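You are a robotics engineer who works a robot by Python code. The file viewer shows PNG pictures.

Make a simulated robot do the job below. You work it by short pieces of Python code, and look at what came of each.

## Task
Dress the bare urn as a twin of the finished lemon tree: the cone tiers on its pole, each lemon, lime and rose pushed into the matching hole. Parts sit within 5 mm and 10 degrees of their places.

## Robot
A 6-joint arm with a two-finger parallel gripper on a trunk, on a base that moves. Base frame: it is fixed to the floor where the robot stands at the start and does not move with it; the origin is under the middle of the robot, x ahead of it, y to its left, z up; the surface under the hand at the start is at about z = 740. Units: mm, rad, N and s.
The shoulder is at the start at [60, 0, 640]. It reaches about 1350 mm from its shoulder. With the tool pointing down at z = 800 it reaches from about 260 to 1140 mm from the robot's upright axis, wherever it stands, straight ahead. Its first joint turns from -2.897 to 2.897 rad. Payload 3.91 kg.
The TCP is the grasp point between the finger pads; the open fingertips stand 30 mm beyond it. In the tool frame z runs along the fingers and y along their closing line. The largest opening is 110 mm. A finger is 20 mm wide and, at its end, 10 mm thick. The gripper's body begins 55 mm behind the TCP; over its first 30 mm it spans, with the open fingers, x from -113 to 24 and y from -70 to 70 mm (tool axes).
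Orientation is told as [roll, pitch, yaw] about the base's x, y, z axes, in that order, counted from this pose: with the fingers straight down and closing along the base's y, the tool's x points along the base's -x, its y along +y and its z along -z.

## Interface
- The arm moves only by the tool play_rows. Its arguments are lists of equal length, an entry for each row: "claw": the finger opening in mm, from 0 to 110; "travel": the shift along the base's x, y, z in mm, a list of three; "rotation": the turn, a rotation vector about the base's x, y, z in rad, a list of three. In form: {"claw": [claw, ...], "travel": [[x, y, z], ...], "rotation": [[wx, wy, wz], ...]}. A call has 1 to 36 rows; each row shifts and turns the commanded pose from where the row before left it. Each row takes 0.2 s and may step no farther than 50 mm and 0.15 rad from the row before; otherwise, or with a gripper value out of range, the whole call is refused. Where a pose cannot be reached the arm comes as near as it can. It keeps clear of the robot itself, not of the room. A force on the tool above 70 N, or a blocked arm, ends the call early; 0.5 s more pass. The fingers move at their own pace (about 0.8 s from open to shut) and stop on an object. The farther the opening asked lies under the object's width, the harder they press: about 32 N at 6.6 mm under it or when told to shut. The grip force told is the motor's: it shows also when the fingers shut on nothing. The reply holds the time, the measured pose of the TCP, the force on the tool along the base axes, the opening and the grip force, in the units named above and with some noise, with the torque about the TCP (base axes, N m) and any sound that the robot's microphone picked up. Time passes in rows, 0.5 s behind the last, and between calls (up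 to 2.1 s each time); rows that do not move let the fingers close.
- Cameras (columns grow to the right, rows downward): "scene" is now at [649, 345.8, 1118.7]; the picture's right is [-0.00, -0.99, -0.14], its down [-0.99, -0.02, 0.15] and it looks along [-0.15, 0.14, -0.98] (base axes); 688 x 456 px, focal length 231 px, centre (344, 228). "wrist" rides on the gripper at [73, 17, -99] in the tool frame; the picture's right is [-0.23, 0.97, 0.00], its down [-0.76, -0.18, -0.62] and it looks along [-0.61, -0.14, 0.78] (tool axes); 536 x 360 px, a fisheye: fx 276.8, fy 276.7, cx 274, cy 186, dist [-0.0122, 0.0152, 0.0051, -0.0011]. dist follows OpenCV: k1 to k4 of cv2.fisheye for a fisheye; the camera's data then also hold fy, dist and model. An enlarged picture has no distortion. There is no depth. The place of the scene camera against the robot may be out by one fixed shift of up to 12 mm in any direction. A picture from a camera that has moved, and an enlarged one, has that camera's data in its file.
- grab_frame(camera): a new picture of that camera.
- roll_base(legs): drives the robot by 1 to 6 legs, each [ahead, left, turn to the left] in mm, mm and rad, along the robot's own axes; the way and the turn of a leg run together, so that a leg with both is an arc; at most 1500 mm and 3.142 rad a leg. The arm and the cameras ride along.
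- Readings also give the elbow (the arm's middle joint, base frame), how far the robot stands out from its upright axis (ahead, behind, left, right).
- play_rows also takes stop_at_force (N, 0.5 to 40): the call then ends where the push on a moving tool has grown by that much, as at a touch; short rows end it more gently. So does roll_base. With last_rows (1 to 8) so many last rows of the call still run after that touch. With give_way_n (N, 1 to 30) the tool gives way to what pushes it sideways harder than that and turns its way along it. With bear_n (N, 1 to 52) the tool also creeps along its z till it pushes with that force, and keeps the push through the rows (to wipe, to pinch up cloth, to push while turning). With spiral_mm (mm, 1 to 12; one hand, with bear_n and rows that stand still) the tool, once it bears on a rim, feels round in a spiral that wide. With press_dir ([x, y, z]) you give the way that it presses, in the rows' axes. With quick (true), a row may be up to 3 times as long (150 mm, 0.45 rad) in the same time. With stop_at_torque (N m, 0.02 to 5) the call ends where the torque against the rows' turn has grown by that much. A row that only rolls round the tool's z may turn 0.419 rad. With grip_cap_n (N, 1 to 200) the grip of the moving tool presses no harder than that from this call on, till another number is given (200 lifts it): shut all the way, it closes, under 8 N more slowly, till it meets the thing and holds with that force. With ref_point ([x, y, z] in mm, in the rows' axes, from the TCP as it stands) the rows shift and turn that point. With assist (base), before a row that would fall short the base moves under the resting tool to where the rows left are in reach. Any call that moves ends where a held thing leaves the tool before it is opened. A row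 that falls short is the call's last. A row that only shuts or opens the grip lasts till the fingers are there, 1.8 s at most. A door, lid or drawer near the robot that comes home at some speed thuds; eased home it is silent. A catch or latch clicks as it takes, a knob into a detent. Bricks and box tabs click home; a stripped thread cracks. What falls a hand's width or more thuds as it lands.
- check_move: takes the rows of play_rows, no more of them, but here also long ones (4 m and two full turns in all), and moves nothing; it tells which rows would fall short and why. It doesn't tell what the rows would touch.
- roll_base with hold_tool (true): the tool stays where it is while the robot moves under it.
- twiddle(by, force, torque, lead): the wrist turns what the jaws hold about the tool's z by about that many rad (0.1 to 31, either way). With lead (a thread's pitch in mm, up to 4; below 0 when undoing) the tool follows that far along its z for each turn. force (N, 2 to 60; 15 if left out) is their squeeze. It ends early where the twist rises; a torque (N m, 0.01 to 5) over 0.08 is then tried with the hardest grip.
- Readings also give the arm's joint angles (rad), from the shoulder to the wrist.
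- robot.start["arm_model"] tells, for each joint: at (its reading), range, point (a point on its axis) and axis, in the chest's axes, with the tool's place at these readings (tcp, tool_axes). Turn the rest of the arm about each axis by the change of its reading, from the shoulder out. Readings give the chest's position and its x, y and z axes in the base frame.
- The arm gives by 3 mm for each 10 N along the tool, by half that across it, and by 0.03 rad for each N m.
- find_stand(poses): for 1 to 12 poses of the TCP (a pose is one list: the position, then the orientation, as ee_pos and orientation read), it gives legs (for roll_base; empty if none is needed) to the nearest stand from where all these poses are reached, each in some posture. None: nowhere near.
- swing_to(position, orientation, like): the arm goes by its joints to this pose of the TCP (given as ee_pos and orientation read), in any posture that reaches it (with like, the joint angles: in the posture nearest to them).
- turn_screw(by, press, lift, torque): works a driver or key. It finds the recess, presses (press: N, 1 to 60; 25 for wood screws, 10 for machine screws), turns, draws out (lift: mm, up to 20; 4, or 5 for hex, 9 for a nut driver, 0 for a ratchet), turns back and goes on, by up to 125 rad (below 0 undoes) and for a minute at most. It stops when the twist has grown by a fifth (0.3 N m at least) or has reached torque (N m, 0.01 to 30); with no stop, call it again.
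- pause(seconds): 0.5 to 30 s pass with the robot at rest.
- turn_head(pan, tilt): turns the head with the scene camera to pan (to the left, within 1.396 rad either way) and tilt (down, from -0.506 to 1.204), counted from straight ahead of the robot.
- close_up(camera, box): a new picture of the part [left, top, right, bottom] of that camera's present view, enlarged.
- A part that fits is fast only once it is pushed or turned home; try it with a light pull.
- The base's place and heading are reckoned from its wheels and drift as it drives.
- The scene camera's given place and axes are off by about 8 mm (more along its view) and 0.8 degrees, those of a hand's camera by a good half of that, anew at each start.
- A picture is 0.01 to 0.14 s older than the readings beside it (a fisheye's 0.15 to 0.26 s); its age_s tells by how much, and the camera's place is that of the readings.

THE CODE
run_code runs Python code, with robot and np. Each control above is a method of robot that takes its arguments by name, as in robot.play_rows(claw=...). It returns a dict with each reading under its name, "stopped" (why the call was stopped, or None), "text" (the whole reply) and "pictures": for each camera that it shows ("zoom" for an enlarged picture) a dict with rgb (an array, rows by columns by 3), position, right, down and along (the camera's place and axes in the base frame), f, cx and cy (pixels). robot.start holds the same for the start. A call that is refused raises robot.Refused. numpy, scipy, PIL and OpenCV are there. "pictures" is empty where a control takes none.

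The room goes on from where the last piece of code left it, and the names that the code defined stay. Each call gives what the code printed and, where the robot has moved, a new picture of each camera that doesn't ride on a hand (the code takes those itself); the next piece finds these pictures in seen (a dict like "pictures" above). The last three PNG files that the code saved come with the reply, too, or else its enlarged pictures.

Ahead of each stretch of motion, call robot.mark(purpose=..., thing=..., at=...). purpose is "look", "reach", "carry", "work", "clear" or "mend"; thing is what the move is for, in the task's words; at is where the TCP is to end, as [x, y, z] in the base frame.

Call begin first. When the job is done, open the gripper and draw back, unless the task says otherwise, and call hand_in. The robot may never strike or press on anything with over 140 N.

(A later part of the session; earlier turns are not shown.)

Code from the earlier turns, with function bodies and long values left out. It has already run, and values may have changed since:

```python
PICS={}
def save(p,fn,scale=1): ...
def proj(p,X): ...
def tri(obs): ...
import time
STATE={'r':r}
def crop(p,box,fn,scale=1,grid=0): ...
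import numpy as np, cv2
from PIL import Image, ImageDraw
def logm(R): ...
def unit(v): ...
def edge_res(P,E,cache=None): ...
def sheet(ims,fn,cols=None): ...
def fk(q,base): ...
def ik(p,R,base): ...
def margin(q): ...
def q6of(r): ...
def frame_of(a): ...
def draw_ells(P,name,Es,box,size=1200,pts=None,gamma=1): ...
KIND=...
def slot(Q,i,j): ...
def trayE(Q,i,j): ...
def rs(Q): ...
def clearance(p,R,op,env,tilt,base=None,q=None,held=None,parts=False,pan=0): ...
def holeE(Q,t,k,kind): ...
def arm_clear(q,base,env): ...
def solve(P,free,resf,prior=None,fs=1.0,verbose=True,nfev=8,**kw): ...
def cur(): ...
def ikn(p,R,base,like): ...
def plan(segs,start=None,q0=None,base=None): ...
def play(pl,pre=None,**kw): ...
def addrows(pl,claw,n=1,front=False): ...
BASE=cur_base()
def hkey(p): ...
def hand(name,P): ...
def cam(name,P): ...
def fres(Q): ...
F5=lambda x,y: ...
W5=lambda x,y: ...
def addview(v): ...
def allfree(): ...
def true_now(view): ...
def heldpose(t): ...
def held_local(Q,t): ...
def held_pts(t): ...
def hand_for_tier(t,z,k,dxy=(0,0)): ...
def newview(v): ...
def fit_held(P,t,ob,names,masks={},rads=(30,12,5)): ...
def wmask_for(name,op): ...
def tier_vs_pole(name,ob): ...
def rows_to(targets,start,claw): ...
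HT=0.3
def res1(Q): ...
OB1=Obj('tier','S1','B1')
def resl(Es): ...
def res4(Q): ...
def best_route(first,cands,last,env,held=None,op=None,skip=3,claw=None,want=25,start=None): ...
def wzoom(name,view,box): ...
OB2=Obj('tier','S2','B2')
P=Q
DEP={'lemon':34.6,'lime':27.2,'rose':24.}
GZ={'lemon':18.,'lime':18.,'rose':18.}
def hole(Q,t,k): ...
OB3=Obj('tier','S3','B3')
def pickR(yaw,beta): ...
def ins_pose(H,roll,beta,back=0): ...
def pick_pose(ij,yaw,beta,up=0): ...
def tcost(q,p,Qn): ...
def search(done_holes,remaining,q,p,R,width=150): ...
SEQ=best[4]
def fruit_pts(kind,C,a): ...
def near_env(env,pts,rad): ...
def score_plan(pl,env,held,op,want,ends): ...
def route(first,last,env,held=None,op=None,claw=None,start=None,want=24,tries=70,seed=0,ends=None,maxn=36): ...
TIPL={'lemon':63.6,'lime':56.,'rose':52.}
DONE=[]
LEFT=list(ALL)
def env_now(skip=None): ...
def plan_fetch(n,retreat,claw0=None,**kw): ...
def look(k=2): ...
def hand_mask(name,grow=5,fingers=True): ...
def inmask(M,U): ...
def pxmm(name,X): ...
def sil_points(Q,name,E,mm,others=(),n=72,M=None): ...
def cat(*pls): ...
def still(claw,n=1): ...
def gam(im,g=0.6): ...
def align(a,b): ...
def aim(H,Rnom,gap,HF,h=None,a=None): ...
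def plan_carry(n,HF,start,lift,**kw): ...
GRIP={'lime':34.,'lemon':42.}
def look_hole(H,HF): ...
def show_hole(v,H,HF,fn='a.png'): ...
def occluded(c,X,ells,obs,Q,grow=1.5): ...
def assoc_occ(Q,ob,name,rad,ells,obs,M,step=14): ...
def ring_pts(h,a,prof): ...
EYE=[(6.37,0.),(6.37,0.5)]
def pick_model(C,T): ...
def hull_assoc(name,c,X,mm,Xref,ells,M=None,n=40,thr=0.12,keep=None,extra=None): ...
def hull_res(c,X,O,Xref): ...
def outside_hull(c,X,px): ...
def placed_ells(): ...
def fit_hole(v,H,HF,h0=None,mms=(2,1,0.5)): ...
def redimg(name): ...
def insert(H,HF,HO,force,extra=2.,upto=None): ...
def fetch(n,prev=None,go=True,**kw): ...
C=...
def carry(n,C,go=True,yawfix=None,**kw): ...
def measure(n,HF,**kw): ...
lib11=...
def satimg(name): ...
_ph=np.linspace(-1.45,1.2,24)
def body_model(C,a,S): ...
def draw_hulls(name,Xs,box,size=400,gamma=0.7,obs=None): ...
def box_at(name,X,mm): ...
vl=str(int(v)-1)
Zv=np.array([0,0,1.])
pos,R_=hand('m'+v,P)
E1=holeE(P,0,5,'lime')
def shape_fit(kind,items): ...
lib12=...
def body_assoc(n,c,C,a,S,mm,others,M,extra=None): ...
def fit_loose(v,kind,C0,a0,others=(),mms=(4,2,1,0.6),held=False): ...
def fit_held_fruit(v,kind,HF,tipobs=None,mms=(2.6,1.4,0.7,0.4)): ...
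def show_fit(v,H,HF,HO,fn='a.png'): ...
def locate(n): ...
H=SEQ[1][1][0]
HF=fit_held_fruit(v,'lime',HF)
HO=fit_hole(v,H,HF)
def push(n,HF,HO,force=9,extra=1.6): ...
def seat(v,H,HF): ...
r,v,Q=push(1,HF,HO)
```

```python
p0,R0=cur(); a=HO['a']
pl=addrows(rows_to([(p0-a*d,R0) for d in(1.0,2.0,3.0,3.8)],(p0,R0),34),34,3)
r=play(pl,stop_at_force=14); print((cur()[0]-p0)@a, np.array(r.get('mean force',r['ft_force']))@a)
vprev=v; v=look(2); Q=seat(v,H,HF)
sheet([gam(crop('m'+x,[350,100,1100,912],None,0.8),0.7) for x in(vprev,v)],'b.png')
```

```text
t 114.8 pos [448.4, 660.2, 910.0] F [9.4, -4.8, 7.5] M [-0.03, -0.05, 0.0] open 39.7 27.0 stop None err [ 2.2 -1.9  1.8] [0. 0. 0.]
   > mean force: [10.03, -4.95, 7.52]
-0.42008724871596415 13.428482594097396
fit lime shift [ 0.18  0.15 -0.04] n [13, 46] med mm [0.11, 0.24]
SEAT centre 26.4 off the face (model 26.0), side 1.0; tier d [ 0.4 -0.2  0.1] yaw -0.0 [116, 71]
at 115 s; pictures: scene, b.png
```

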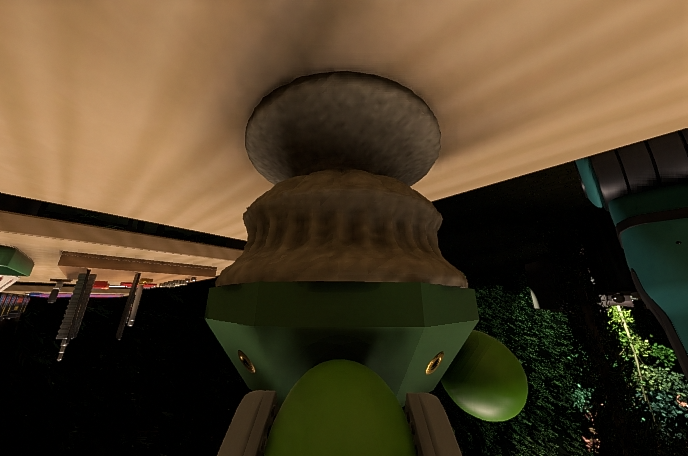

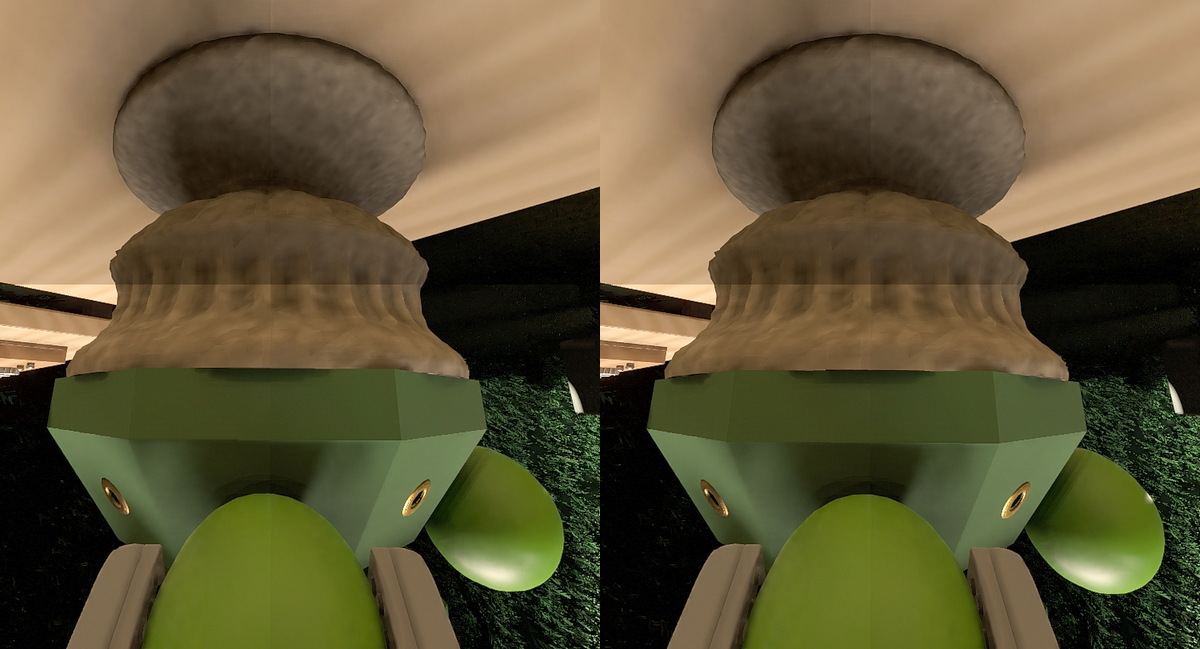

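```python
p0,R0=cur()
pl=addrows(rows_to([(p0+a*d,R0) for d in(2.5,4.5,6.0,7.2)],(p0,R0),34),34,3)
r=play(pl); print((cur()[0]-p0)@a, np.array(r.get('mean force',r['ft_force']))@a)
v=look(2); Q=seat(v,H,HF); save(PICS['wz'+v],'b.png')
```

```text
t 116.3 pos [448.4, 659.7, 910.8] F [-0.3, -0.8, -0.5] M [-0.02, 0.01, -0.02] open 39.7 26.5 stop None err [-5.   2.6 -3.3] [-0.001 -0.001 -0.001]
   > mean force: [0.23, -0.13, -0.4]
0.6763459302040787 -0.013235444139101467
fit lime shift [ 0.2   0.13 -0.03] n [14, 46] med mm [0.16, 0.21]
SEAT centre 28.2 off the face (model 26.0), side 0.9; tier d [-0.6 -0.  -0.4] yaw -0.1 [116, 68]
at 116 s; pictures: scene, b.png
```

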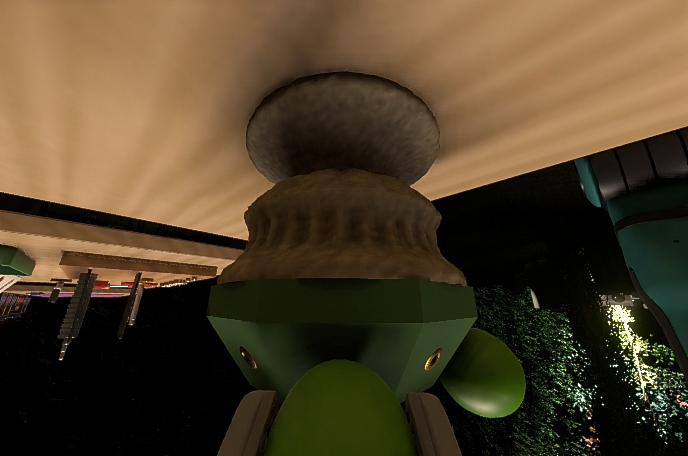

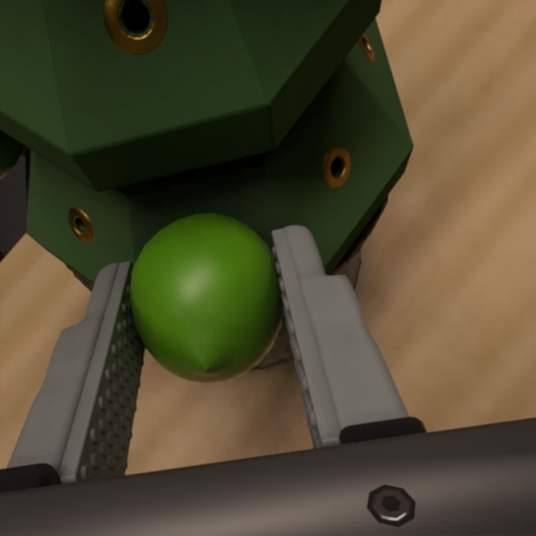

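```python
p0,R0=cur()
r=play(addrows(rows_to([(p0-a*d,R0) for d in(1.5,2.6)],(p0,R0),34),34,1)); print(np.array(r['ft_force'])@a)
DONE.append(H); DEP.update(lime=27.,lemon=34.8)
pl=fetch(2)
if pl is None: v,C=locate(2)
```

```text
t 117.1 pos [447.7, 660.2, 909.6] F [1.3, -1.0, 0.2] M [-0.06, -0.08, -0.01] open 39.7 26.2 stop None err [ 1.1 -0.6  0.3] [0. 0. 0.]
1.4520492560473865
route rows 22 worst [1.2, 'finger', "(0, 7, 'lime')", 2, 3.7] margin,q6,dq,len (0.15, np.float64(0.98), np.float64(0.13), 819) via [ 402.  327. 1017.] None
t 123.6 pos [535.8, -54.1, 856.9] F [0.0, -0.2, -0.2] M [-0.01, 0.02, 0.0] open 55.6 0.1 stop None err [-0.   0.5  0.9] [0.004 0.    0.001]
   > mean force: [-0.03, -0.01, 0.07]
fit lime shift [ 1.98 -0.38  1.13] n [49, 77] med mm [0.2, 0.12]
at 124 s; pictures: scene, loc.png
```

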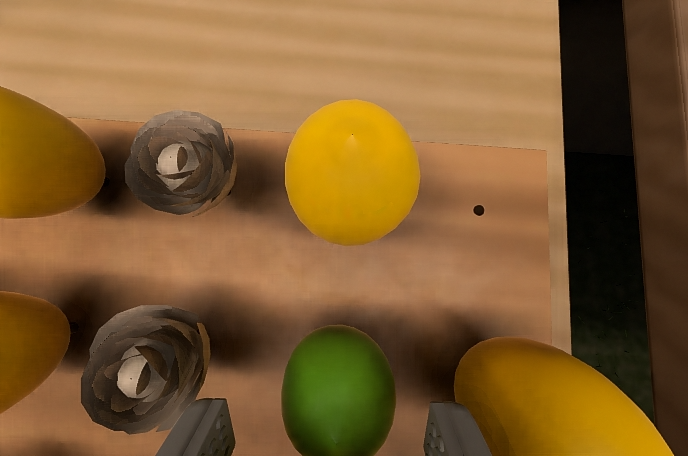

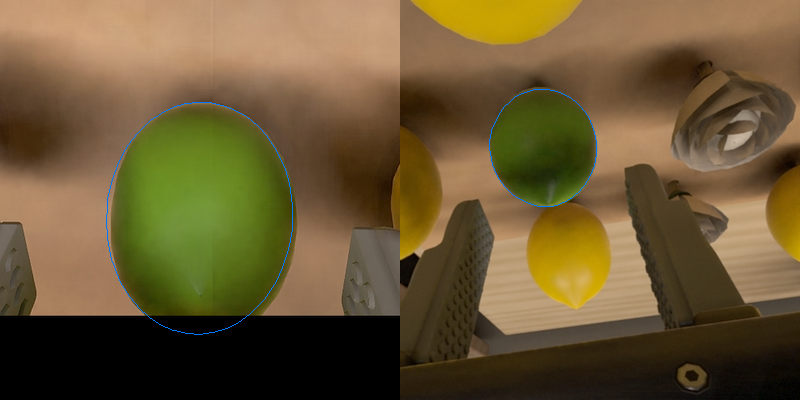

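```python
print(v,[ (k,PICS[k]['open']) for k in PICS if k[0]=='m' and '#' not in k])
CV=['m10','m17','m22','m29','m26','m30','m'+v]
def fcorner(n,sx,sy,Q=None):
    Q=P if Q is None else Q; pos,R=hand(n,Q); return pos+R@np.array([sx*Q['fing'][0],sy*(PICS[n]['open']/2+Q['fing'][1]),Q['fing'][2]])
ims=[]; FB={}
for n in CV:
    for sy in(1,-1):
        X=fcorner(n,-1,sy); b=[int(x) for x in box_at(n,X,5)]; b[2]=b[0]+(b[3]-b[1]); FB[n,sy]=b
        im=draw_ells(P,n,[],b,200,pts=[X],gamma=0.55); ImageDraw.Draw(im).text((2,2),n+' %d'%sy); ims.append(im)
sheet(ims[0::2]+ims[1::2],'a.png',len(CV))
```

```text
34 [('m2', 109.8), ('m3', 109.8), ('m4', 109.8), ('m5', 64.1), ('m6', 37.8), ('m7', 37.9), ('m8', 37.9), ('m9', 37.9), ('m10', 63.8), ('m11', 37.6), ('m12', 37.6), ('m13', 37.6), ('m15', 37.6), ('m17', 63.5), ('m18', 37.5), ('m19', 37.5), ('m20', 37.5), ('m22', 55.6), ('m23', 41.2), ('m24', 40.0), ('m25', 40.0), ('m26', 40.0), ('m27', 40.0), ('m28', 40.0), ('m29', 55.7), ('m30', 39.6), ('m31', 39.8), ('m32', 39.7), ('m33', 39.7), ('m34', 55.6)]
at 124 s; pictures: a.png
```

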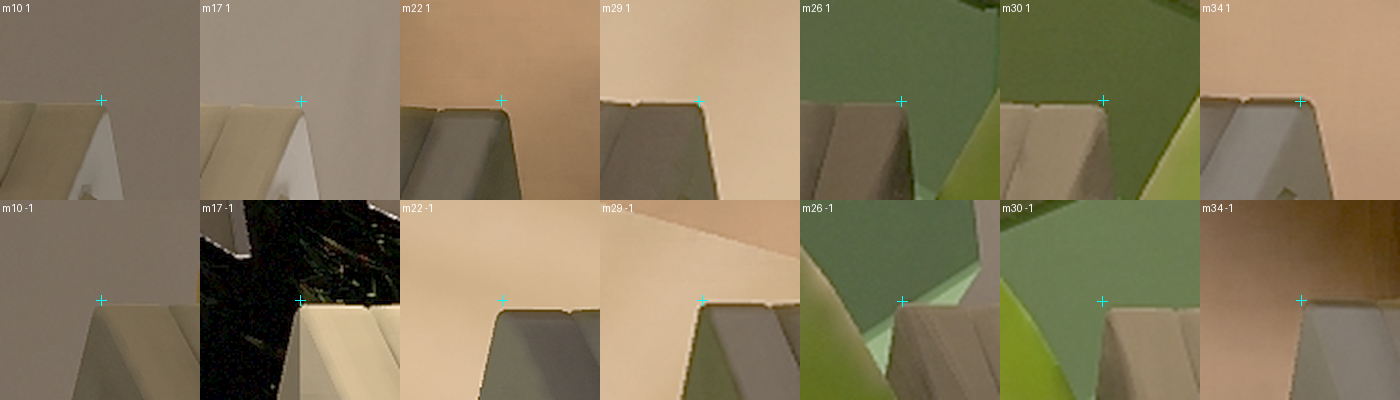

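```python
obs={'m10':((106,104),(97,104)),'m17':((104,106),(97,105)),'m22':((108,110),(98,109)),'m29':((103,103),(99,103)),'m26':((106,105),(99,105)),'m30':((106,107),(104,107)),'m34':((112,99),(104,100))}
FO2=[]
for n,(a_,b_) in obs.items():
    for sy,u in((1,a_),(-1,b_)):
        b=FB[n,sy]; FO2.append((n,sy,np.array(b[:2])+np.array(u)*(b[3]-b[1])/200))
f=lambda q:[(proj(cam(n,q),fcorner(n,-1,sy,q))[0]-u)/pxmm(n,fcorner(n,-1,sy))/0.07 for n,sy,u in FO2]
Q=solve(P,['scene_dw','fing'],f,{'scene_dw':(P['scene_dw'],0.3),'fing':(P['fing'],0.3)}); print(P['scene_dw'],P['fing'])
P['scene_dw']=Q['scene_dw']; P['fing']=Q['fing']
E=trayE(P,1,4); C,A=fit_loose(v,'lime',C,E[1],[trayE(P,*x) for x in LEFT if x!=(1,4)])
HF=carry(2,C)
if HF: v,HF,HO=measure(2,HF)
```

```text
med 0.603 n 28 it 1
   scene_dw [4.2679, -3.0739, -5.0271] +- [0.0301, 0.0357, 0.1024]
   fing [9.4095, 0.7021, 30.034] +- [0.2007, 0.0862, 0.1683]
[ 4.326 -3.106 -4.81 ] [ 9.483  0.862 29.918]
fit lime shift [ 0.03  0.   -0.06] n [50, 77] med mm [0.15, 0.13]
at grasp {'finger': 3.5, 'body': 26.5, 'wcam': 30.1, 'head': 26.4}
route rows 28 worst [-4.6, 'held', 'tier1', 23, -2.6] margin,q6,dq,len (0.15, np.float64(0.93), np.float64(0.1), 1006) via [ 496.  420. 1028.] None
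NOT RUN
at 124 s; pictures: none, as the robot has not moved
```

```python
lib13 = r'''
def route(first,last,env,held=None,op=None,claw=None,start=None,want=24,tries=160,seed=0,ends=None,maxn=36):
    rng=np.random.default_rng(seed); p0,R0=cur() if start is None else start
    q=ikn(p0,R0,BASE,q6of(STATE['r'])); f0=first[0]; pe=np.array(last[-1]['p']); da=np.array(f0['p'])-p0; db=np.array(last[0]['p'])-pe
    qa=ikn(f0['p'],f0['R'],BASE,q); qb=ik(last[0]['p'],last[0]['R'],BASE)[0]; pa=p0+da; pb=pe+db
    ends=ends or [p0,pe]; tc=P['TP'][:2]
    def build(x):
        segs=[dict(f0,p=p0+da*x['ka'])]; laps=x['laps']
        for i,(vp,f) in enumerate(zip(x['vias'],x['fs'])): segs.append(dict(p=vp,R=fk(qa+f*(qb-qa),BASE)[1],mode='C',lap=laps[i]))
        segs.append(dict(last[0],p=pe+db*x['kb'],mode='C' if x['vias'] else x['mode'],lap=laps[len(x['vias'])]))
        segs.append(dict(last[1],lap=x['lapb'],v=last[1]['v']*max(1,x['kb'])**.7))
        try: pl=plan(segs,start=(p0,R0))
        except (ValueError,IndexError): return -1e9,None,None
        if claw is not None: pl['claw'][:]=claw
        mg=min(margin(y) for y in pl['q'][2:]); s6=np.abs(pl['q'][:,4]).min(); dq=np.abs(np.diff(pl['q'],axis=0)).max()
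        tr=pl['travel']; ln=np.linalg.norm(tr,axis=1).sum(); acc=np.linalg.norm(np.diff(tr,axis=0),axis=1)
        pen=300*max(0,0.04-mg)+100*max(0,0.33-s6)+60*max(0,dq-0.26)+3*max(0,pl['n']-maxn)+pl['n']+0.012*ln+0.001*np.sum(acc**2)+0.3*max(0,np.linalg.norm(tr[-1])-4)
        if -pen<best[0]: return -1e9,None,None
        w=score_plan(pl,env,held,op,want,ends)
        return 3*min(w[0],0)-pen,pl,(w,round(mg,2),round(float(s6),2),round(float(dq),2),round(ln))
    best=(-1e8,None,None,None); base=dict(vias=[],fs=[],mode='C',laps=[.6,.8,.8],ka=1.,kb=1.,lapb=last[1]['lap'])
    cands=[dict(base,mode=m,laps=[l,.8,.8],kb=kb,ka=ka) for m in 'CJ' for l in(0.7,0.45) for kb,ka in((1,1),(2,1),(1.3,1.5))]
    for it in range(tries):
        if it<len(cands): x=cands[it]
        elif it<tries*0.45:
            nv=1 if rng.random()<0.65 else 2; fs=np.sort(rng.uniform(0.15,0.85,nv)); vs=[]
            for f in fs:
                vp=pa+f*(pb-pa)+rng.normal(0,1,3)*[60,60,40]+[0,0,50]; e=vp[:2]-tc; rr=np.linalg.norm(e)
                if rr<200 and vp[2]<1160: vp[:2]=tc+e/rr*rng.uniform(190,240)
                vs.append(vp)
            x=dict(base,vias=vs,fs=list(np.clip(fs+rng.normal(0,.06,nv),.03,.97)),laps=[rng.uniform(.35,.7),rng.uniform(.6,.8),rng.uniform(.6,.8)],kb=rng.uniform(1,2),ka=rng.uniform(1,1.3))
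        else:
            x=dict(best[3]); s=rng.choice([.4,1.]); x['vias']=[p+rng.normal(0,18*s,3) for p in x['vias']]; x['fs']=[float(np.clip(f+rng.normal(0,.04*s),.02,.98)) for f in x['fs']]
            x['laps']=list(np.clip(np.array(x['laps'])+rng.normal(0,.06*s,3),.3,.95)); x['ka']=float(np.clip(x['ka']+rng.normal(0,.1*s),.9,2)); x['kb']=float(np.clip(x['kb']+rng.normal(0,.2*s),.9,2.6)); x['lapb']=float(np.clip(x['lapb']+rng.normal(0,.04*s),.3,.6))
        sc,pl,info=build(x)
        if sc>best[0]: best=(sc,pl,info,x)
    pl=best[1]; pl['info']=best[2]; x=best[3]
    print('route rows',pl['n'],'worst',[round(float(v),1) if isinstance(v,float) else v for v in best[2][0]],'margin,q6,dq,len',best[2][1:],'vias',[p.round().tolist() for p in x['vias']],x['mode'])
    return pl
'''
open('lib13.py','w').write(lib13); exec(lib13)
def carry(n,C,go=True,**kw):
    (ij,beta,yaw),(H,_,roll)=SEQ[n]; kind=H[2]; Rg=pickR(np.radians(yaw),np.radians(beta)); pg=C-Rg[:,2]*GZ[kind]; op=STATE['claw']
    HF={'C':(C-pg)@Rg,'T':(C-[0,0,TIPL[kind]]-pg)@Rg}
    d1=plan([dict(p=pg,R=Rg,mode='L',v=100,ramp=0.35)]); d1['claw'][:]=op
    c=clearance(pg,Rg,op,env_now(skip=ij),HT,parts=True); print('at grasp',{k:x[0] for k,x in c.items()})
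    lift=kw.pop('lift',75)
    for seed in range(3):
        pl=plan_carry(n,HF,(pg,Rg),lift,maxn=34,seed=seed,**kw); pl['claw'][:]=GRIP[kind]
        ok=pl['info'][0][0]>-1.5 and pl['info'][1]>0.02 and pl['n']<=34
        if ok: break
    STATE['pl']=pl
    if not(ok and go and c['finger'][0]>2 and min(c[k][0] for k in('head','wcam','body'))>6): print('NOT RUN'); return None
    first=cat(d1,still(op,1),still(GRIP[kind],1)); second=cat(pl,still(GRIP[kind],2))|{'poses':pl['poses']}
    first['poses']=d1['poses']
    r=play(first); LEFT.remove(ij)
    if not(2*P[kind][0]-12<r['opening']<2*P[kind][0]+1 and r['finger_force']>8): print('GRIP?'); return None
    robot.mark(purpose='carry',thing=kind,at=pl['goal'].round(1).tolist())
    play(second); return HF
t0=time.time(); HF=carry(2,C,go=False); print(time.time()-t0); pl=STATE['pl']; print(np.array([p for p,R in pl['poses']]).round().astype(int).tolist())
```

```text
at grasp {'finger': 3.5, 'body': 26.5, 'wcam': 30.1, 'head': 26.4}
route rows 30 worst [0.8, 'held', "(0, 7, 'lime')", 23, 12.5] margin,q6,dq,len (0.13, 0.93, 0.09, 1107) vias [[560.0, 187.0, 1106.0]] C
NOT RUN
14.523324489593506
[[538, -55, 819], [538, -55, 823], [538, -55, 842], [538, -55, 872], [539, -47, 902], [541, -22, 930], [544, 12, 959], [547, 46, 988], [550, 80, 1017], [553, 115, 1045], [556, 150, 1074], [557, 189, 1094], [552, 232, 1095], [545, 276, 1086], [537, 319, 1077], [530, 363, 1068], [523, 406, 1058], [515, 450, 1049], [508, 493, 1039], [501, 536, 1030], [493, 580, 1020], [486, 623, 1011], [479, 667, 1001], [471, 710, 992], [464, 753, 982], [457, 797, 973], [451, 832, 965], [446, 843, 959], [438, 832, 948], [431, 821, 939], [429, 818, 937]]
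at 124 s; pictures: none, as the robot has not moved
```

```python
def score_plan(pl,env,held,op,want,ends):
    worst=(1e9,)
    for i in range(1,pl['n']+1):
        p,R=pl['poses'][i]; q=pl['q'][i]; o=op if op is not None else pl['claw'][i-1]
        d=min(np.linalg.norm(p-e) for e in ends)
        c=clearance(p,R,o,near_env(env,np.array([p-R[:,2]*80]),240) or env[:1],HT,held=held,parts=True); c['arm']=(arm_clear(q,BASE,env[:9]),'')
        for k,(v,nm) in c.items():
            req=(-50 if d<33 else 2+0.33*max(0,d-38)) if k=='held' else 2.5+0.28*max(0,d-45) if k=='finger' else 8+0.2*d
            req=min(req,want)
            if v-req<worst[0]: worst=(v-req,k,nm,i,v)
    return worst
HF=carry(2,C)
if HF: v,HF,HO=measure(2,HF)
```

```text
at grasp {'finger': 3.5, 'body': 26.5, 'wcam': 30.1, 'head': 26.4}
route rows 30 worst [0.8, 'held', 'tier1', 25, 24.8] margin,q6,dq,len (0.14, 0.93, 0.11, 1076) vias [[413.0, 450.0, 1044.0], [531.0, 657.0, 1016.0]] C
t 125.3 pos [538.3, -55.6, 818.2] F [0.0, 0.1, 1.9] M [0.03, 0.02, 0.03] open 40.7 23.4 stop None err [ 0.4 -0.6 -0.8] [-0.001  0.     0.002]
   > mean force: [-0.24, -0.09, 0.27]
t 132.5 pos [428.3, 818.5, 936.5] F [-0.2, -0.1, -0.5] M [-0.01, 0.0, 0.01] open 40.1 29.7 stop None err [-0.9  0.2 -0.3] [-0.001  0.001  0.001]
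   > mean force: [0.12, -0.35, -0.65]
held C [ 0.75 -0.39 18.18] T [24.16  0.98 69.93] moved [0.15 0.98 0.43] n [13, 24, 11, 73] med [1.1, 0.9, 1.3, 1.0]
tier d [-0.3 -0.5 -0.6] yaw -0.2 n [104, 56] ring d [-0.71 -1.43 -0.55] n [31, 42] med [1.1, 1.5]
gap 8.6 side [-1.84  1.34 -0.24] = 2.29 mm, angle 1.3 deg
at 133 s; pictures: scene, a.png
```

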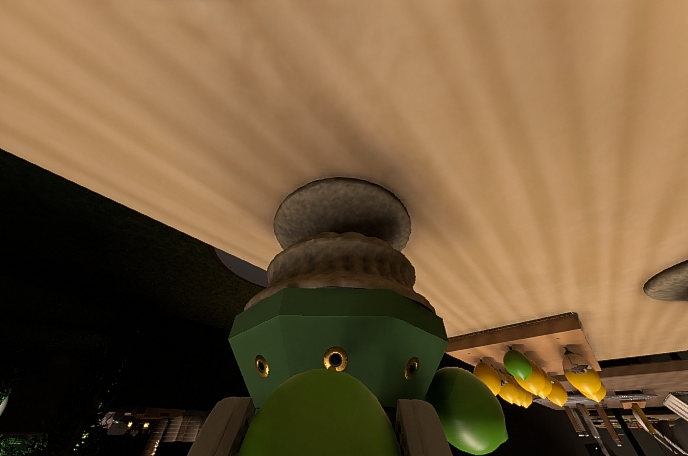

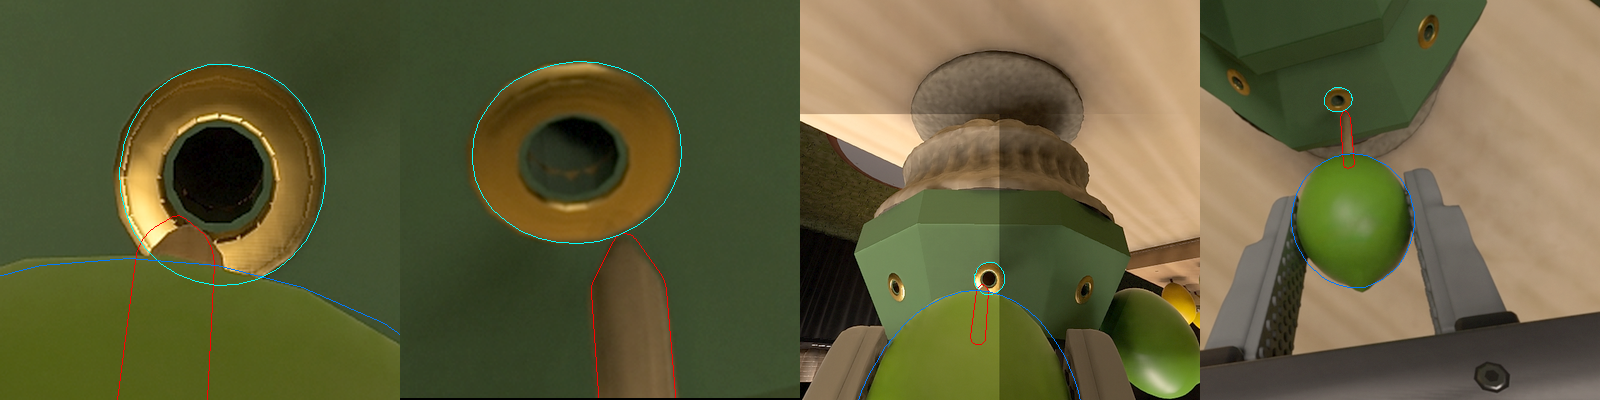

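```python
HO['h']=HO['h']+cur()[1][:,1]*0.45
r,v,Q=push(2,HF,HO,extra=2.2)
```

```text
t 135.2 pos [413.9, 792.7, 914.3] F [0.0, 0.8, -0.6] M [0.01, 0.07, -0.01] open 40.2 29.5 stop stopped in row 9: the force on the tool changed by as much as was asked; the commanded pose now lies on the row's line, as far along as the tool got err [2.8 2.3 1.4] [-0.001  0.004 -0.001]
   > stopped in row 9: the force on the tool changed by as much as was asked; the commanded pose now lies on the row's line, as far along as the tool got
depth 28.4 of 29.8 side 1.11 Fax 0.2
fit lime shift [-0.08  0.31 -0.05] n [14, 29] med mm [0.12, 0.37]
SEAT centre 26.7 off the face (model 27.0), side 0.2; tier d [ 0.6 -0.7 -0.7] yaw +0.1 [111, 39]
at 135 s; pictures: scene, b.png
```

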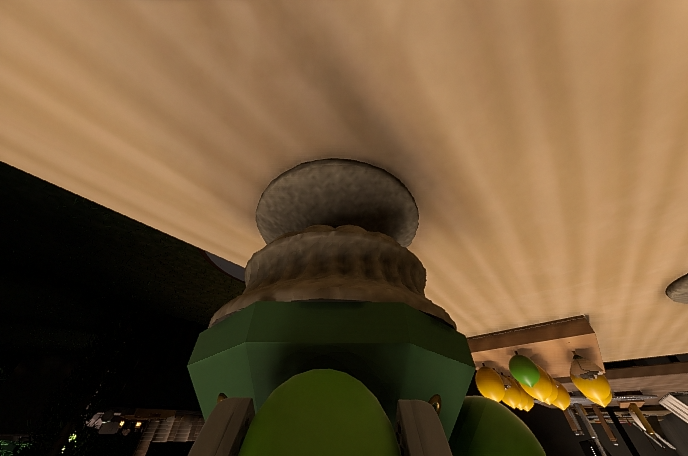

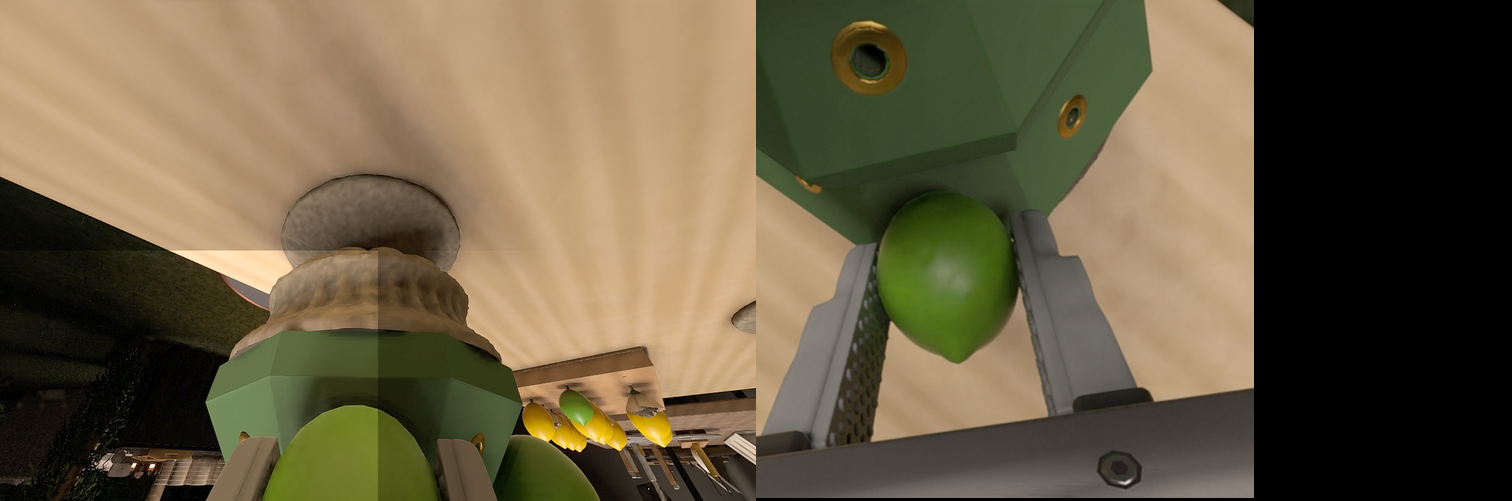

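```python
DONE.append(SEQ[2][1][0])
def reach_ok(pl):
    ck=robot.check_move(claw=[float(c) for c in pl['claw']],travel=np.array(pl['travel']).tolist(),rotation=np.array(pl['rotation']).tolist())['text']
    if 'every row is in reach' not in ck: print('CHECK:',ck); return False
    return True
def fetch(n,go=True,**kw):
    p0,R0=cur(); Hp,bp,_=SEQ[n-1][1]; h,a,_=hole(P,*Hp[:2]); op0=2*P[Hp[2]][0]+6
    d=unit(a-R0[:,2]) if bp>0 else a
    for seed in range(3):
        pl=plan_fetch(n,d*58,claw0=op0,seed=seed,maxn=33,**kw); ok=pl['info'][0][0]>-1.5 and pl['info'][1]>0.02 and pl['n']<=33
        if ok: break
    STATE['pl']=pl
    if not(ok and go and reach_ok(pl)): print('NOT RUN'); return False
    (ij,beta,yaw),_=SEQ[n]; kind=KIND[ij[0]][ij[1]]
    robot.mark(purpose='reach',thing=kind,at=pl['goal'].round(1).tolist())
    r=play(cat(still(op0,1),pl,still(pl['claw'][-1],2))|{'poses':pl['poses']}); return r['stopped'] is None
def carry(n,C,go=True,**kw):
    (ij,beta,yaw),(H,_,roll)=SEQ[n]; kind=H[2]; Rg=pickR(np.radians(yaw),np.radians(beta)); pg=C-Rg[:,2]*GZ[kind]; op=STATE['claw']
    HF={'C':(C-pg)@Rg,'T':(C-[0,0,TIPL[kind]]-pg)@Rg}
    d1=plan([dict(p=pg,R=Rg,mode='L',v=100,ramp=0.35)]); d1['claw'][:]=op
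    c=clearance(pg,Rg,op,env_now(skip=ij),HT,parts=True); print('at grasp',{k:x[0] for k,x in c.items()})
    lift=kw.pop('lift',75)
    for seed in range(3):
        pl=plan_carry(n,HF,(pg,Rg),lift,maxn=33,seed=seed,**kw); pl['claw'][:]=GRIP[kind]
        ok=pl['info'][0][0]>-1.5 and pl['info'][1]>0.02 and pl['n']<=33
        if ok: break
    STATE['pl']=pl; STATE['HF']=HF
    joined=dict(pl,travel=np.concatenate([[d1['travel'].sum(0)],pl['travel']]),rotation=np.concatenate([[logm(Rg@cur()[1].T)],pl['rotation']]),claw=np.concatenate([[op],pl['claw']]))
    if not(ok and go and c['finger'][0]>2 and min(c[k][0] for k in('head','wcam','body'))>6 and reach_ok(joined)): print('NOT RUN'); return None
    first=cat(d1,still(op,1),still(GRIP[kind],1)); second=cat(pl,still(GRIP[kind],3))|{'poses':pl['poses']}
    first['poses']=d1['poses']
    r=play(first); LEFT.remove(ij)
    if not(2*P[kind][0]-12<r['opening']<2*P[kind][0]+1 and r['finger_force']>8): print('GRIP?'); return None
    robot.mark(purpose='carry',thing=kind,at=pl['goal'].round(1).tolist())
    r=play(second); return HF if r['stopped'] is None else None
def to_hole(n):
    global v,C,HF,HO
    if not fetch(n): return False
    v,C=locate(n)
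    if np.linalg.norm(C-trayE(P,*SEQ[n][0][0])[0])>4.5: print('far off'); return False
    HF=carry(n,C)
    if HF is None: return False
    v,HF,HO=measure(n,HF); return True
to_hole(3)
```

```text
route rows 19 worst [1.2, 'finger', "(0, 1, 'lime')", 2, 3.7] margin,q6,dq,len (0.17, 1.17, 0.14, 682) vias [[534.0, 599.0, 1012.0]] C
t 140.7 pos [485.7, 241.1, 857.6] F [-0.9, 0.5, -0.4] M [-0.05, 0.0, -0.04] open 56.2 0.1 stop None err [-1.6 -0.1 -0. ] [ 0.004 -0.006 -0.002]
   > mean force: [-0.08, 0.05, -0.15]
fit lime shift [ 0.4  -0.31  0.8 ] n [71, 61] med mm [0.19, 0.44]
at grasp {'finger': 20.3, 'body': 50.5, 'wcam': 59.0, 'head': 73.7}
route rows 20 worst [1.4, 'head', "(0, 5, 'lime')", 11, 25.4] margin,q6,dq,len (0.29, 1.09, 0.16, 704) vias [[250.0, 618.0, 1009.0]] C
t 142.3 pos [489.7, 241.1, 820.7] F [-0.4, -0.5, 0.0] M [-0.01, 0.0, 0.0] open 41.8 24.6 stop None err [2.  0.2 0.3] [-0.003  0.006 -0.002]
   > mean force: [0.1, -0.14, -0.09]
t 148.0 pos [254.4, 779.8, 931.7] F [1.2, -0.1, -0.3] M [0.01, -0.04, 0.01] open 41.5 30.7 stop None err [ 0.3 -1.3  0.2] [-0.     0.006  0.002]
   > mean force: [-0.1, 0.23, -0.56]
held C [-0.24 -0.08 19.19] T [-0.72  0.21 76.01] moved [-0.72  0.21  1.19] n [13, 50, 71, 2] med [0.9, 0.7, 0.4, 2.0]
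tier d [ 0.1 -1.9 -0.2] yaw -0.2 n [134, 63] ring d [ 0.4  -0.28 -0.12] n [41, 18] med [0.5, 4.2]
gap 6.7 side [-0.38  0.49 -0.83] = 1.04 mm, angle 0.8 deg
at 148 s; pictures: scene, loc.png, a.png
```

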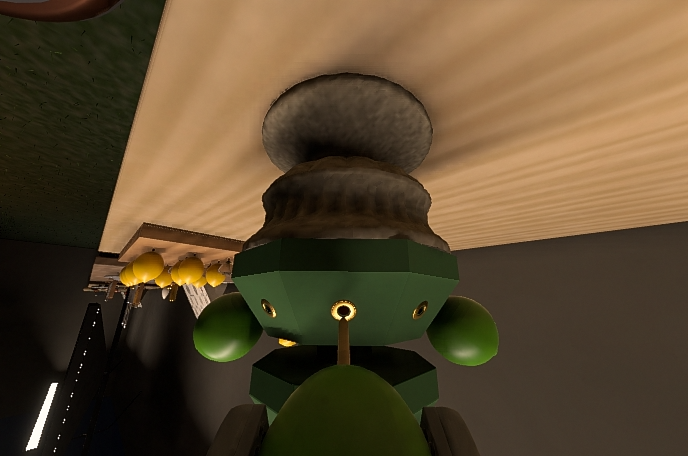

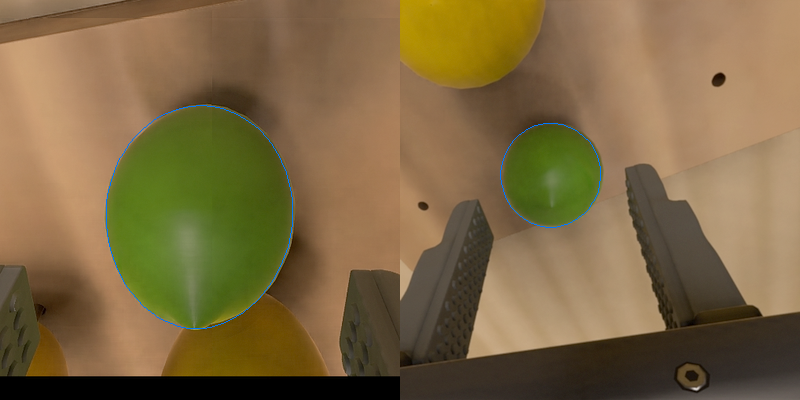

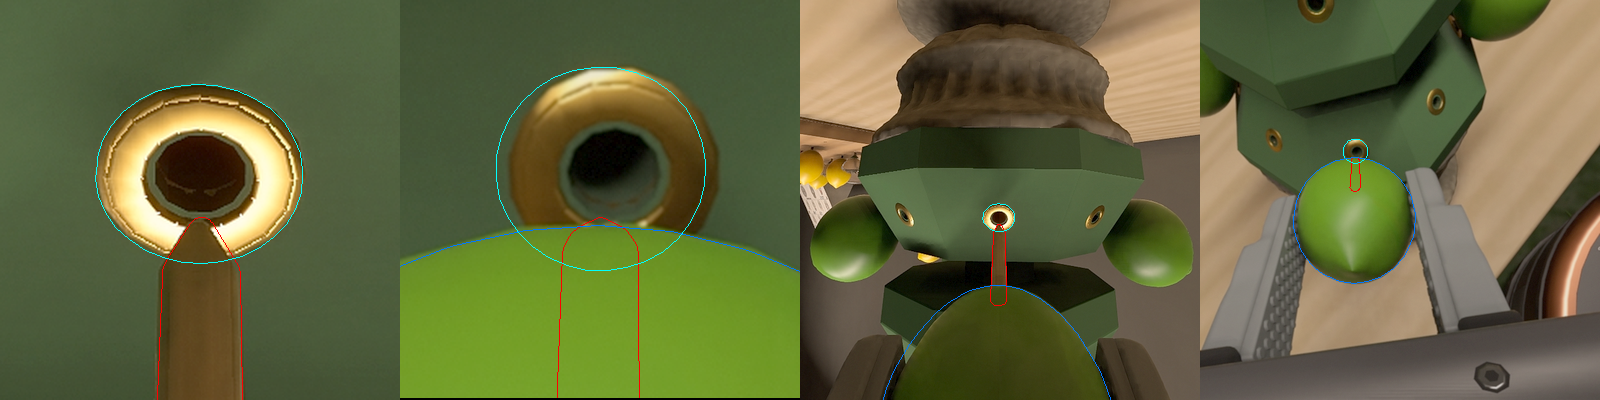

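```python
r,v,Q=push(3,HF,HO,extra=2.2)
```

```text
t 150.3 pos [279.7, 765.4, 909.6] F [-5.1, 2.4, 3.0] M [-0.03, 0.07, -0.03] open 41.5 31.3 stop None err [-1.4  2.7  0.1] [-0.007 -0.004 -0.002]
depth 29.8 of 29.8 side 1.59 Fax 6.3
fit lime shift [ 0.1  -0.06 -0.03] n [13, 53] med mm [0.14, 0.08]
SEAT centre 26.5 off the face (model 27.0), side 0.7; tier d [ 0.  -0.5 -1.5] yaw -0.1 [131, 56]
at 150 s; pictures: scene, b.png
```

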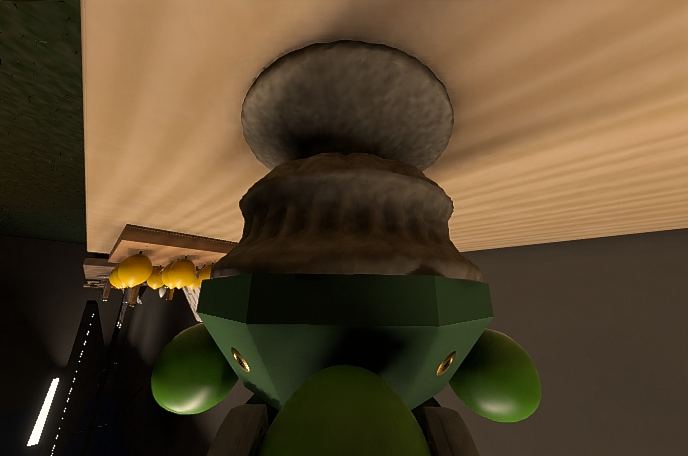

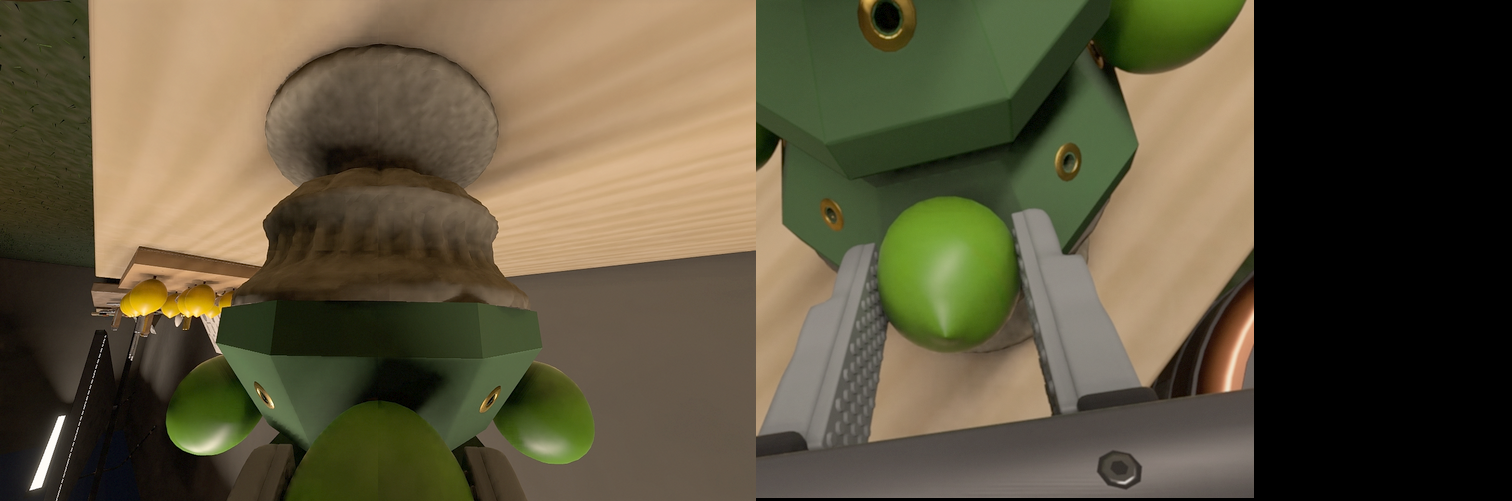

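```python
DONE.append(SEQ[3][1][0]); P['sh_lemon']=np.array([26.5,34.6,34,1.25,1.22])
if fetch(4):
    v,C=locate(4)
    pos,R_=hand('m'+v,P); items=[(['m'+v,'wz'+v],C,Zv,[])]
    items.append((['m22'],trayE(P,2,1)[0],Zv,[])); items.append((['m23','wz23'],trayE(P,2,1)[0],Zv,[])); items.append((['m34'],trayE(P,0,4)[0],Zv,[]))
    Q=shape_fit('lemon',items)
```

```text
route rows 21 worst [0.1, 'finger', "(0, 3, 'lime')", 4, 10.9] margin,q6,dq,len (0.13, 1.18, 0.17, 751) vias [[200.0, 598.0, 987.0]] C
t 157.3 pos [421.3, 148.9, 864.4] F [-1.3, -0.5, 0.3] M [-0.04, -0.02, -0.01] open 63.4 0.1 stop None err [ 3.6 -2.9 -0.9] [ 0.002 -0.002 -0.002]
   > mean force: [0.34, -0.25, -0.12]
fit lemon shift [0.52 0.87 2.27] n [69, 82] med mm [0.17, 0.3]
med 1.274 n 398 it 5
   sh_lemon [26.8563, 35.0329, 38.394, 1.1807, 1.5246] +- [0.0172, 0.6019, 0.5169, 0.0505, 0.0566]
[('m40', 64, 0.22), ('wz40', 74, 0.22), ('m22', 57, 0.12), ('m23', 59, 0.18), ('wz23', 56, 0.16), ('m34', 88, 0.21)] [array([ 0.3, -0.2, -0.3]), array([0.3, 1.5, 1.5]), array([0.8, 1. , 1.5]), array([ 0.1, -0.1,  1.1])]
at 157 s; pictures: scene, loc.png, a.png
```

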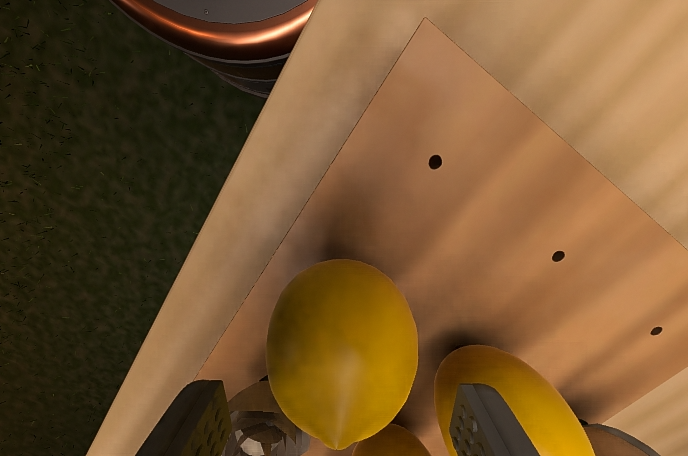

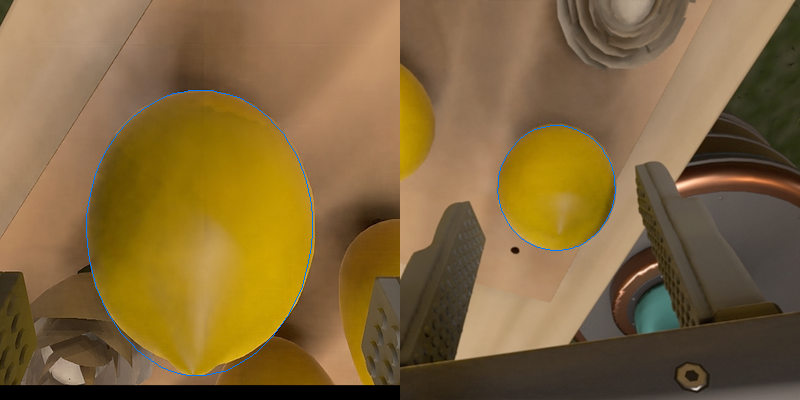

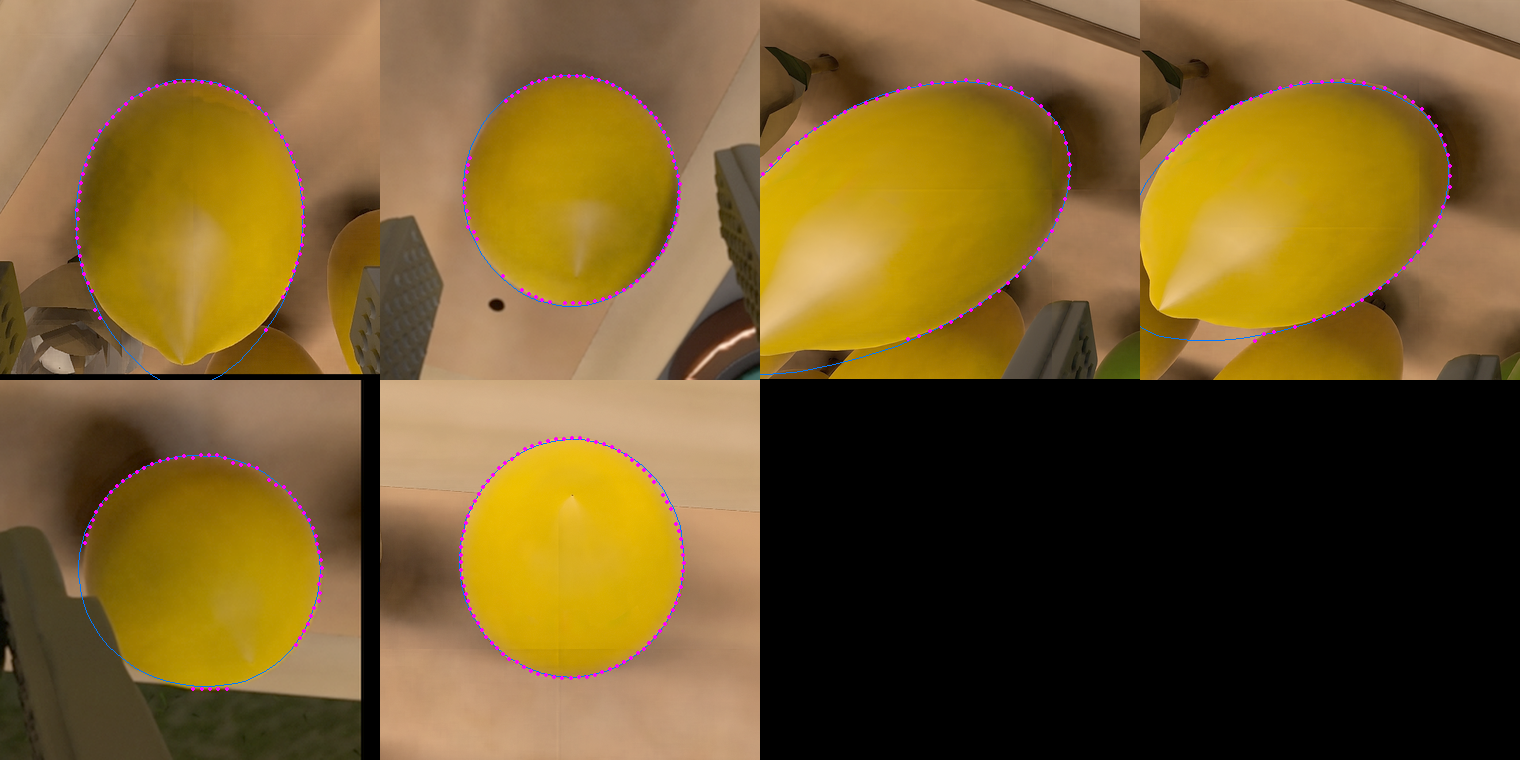

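```python
P['sh_lemon']=np.array([26.7,35.,34.,1.24,1.25]); P['lemon']=np.array([26.6,34.,811.3]); P['lime'][2]=803.; TIPL['lemon']=65.; DEP.update(lemon=35.,lime=26.8)
C,A=fit_loose(v,'lemon',C,Zv,[trayE(P,*x) for x in LEFT if x!=(2,1)])
HF=carry(4,C)
if HF: v,HF,HO=measure(4,HF)
```

```text
fit lemon shift [ 0.17 -0.24 -0.08] n [69, 87] med mm [0.21, 0.22]
at grasp {'finger': 18.1, 'body': 40.3, 'wcam': 66.0, 'head': 71.3}
route rows 19 worst [0.5, 'held', "(0, 5, 'lime')", 15, 21.8] margin,q6,dq,len (0.13, 0.96, 0.25, 641) vias [[263.0, 425.0, 948.0]] C
t 158.9 pos [416.8, 155.8, 828.9] F [0.0, 0.3, 0.8] M [0.02, -0.05, -0.02] open 48.6 20.1 stop None err [-1.6  3.4 -0.6] [ 0.004 -0.001 -0.002]
   > mean force: [0.19, 0.29, -0.12]
t 163.9 pos [230.5, 683.3, 936.3] F [-0.2, 0.4, -0.5] M [0.02, 0.05, 0.0] open 46.9 26.6 stop None err [-1.2  1.6  0.1] [0.002 0.004 0.002]
   > mean force: [0.33, 0.26, -1.17]
held C [ 2.09  0.05 19.76] T [ 4.04  0.79 84.72] moved [4.04 0.79 1.72] n [10, 29, 66, 0] med [1.1, 1.4, 0.8]
tier d [ 1.  -0.7 -0.8] yaw +2.0 n [111, 36] ring d [ 0.37  0.2  -0.18] n [48, 19] med [0.4, 0.8]
gap 7.6 side [0.84 3.69 2.54] = 4.56 mm, angle 2.8 deg
at 164 s; pictures: scene, a.png
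```

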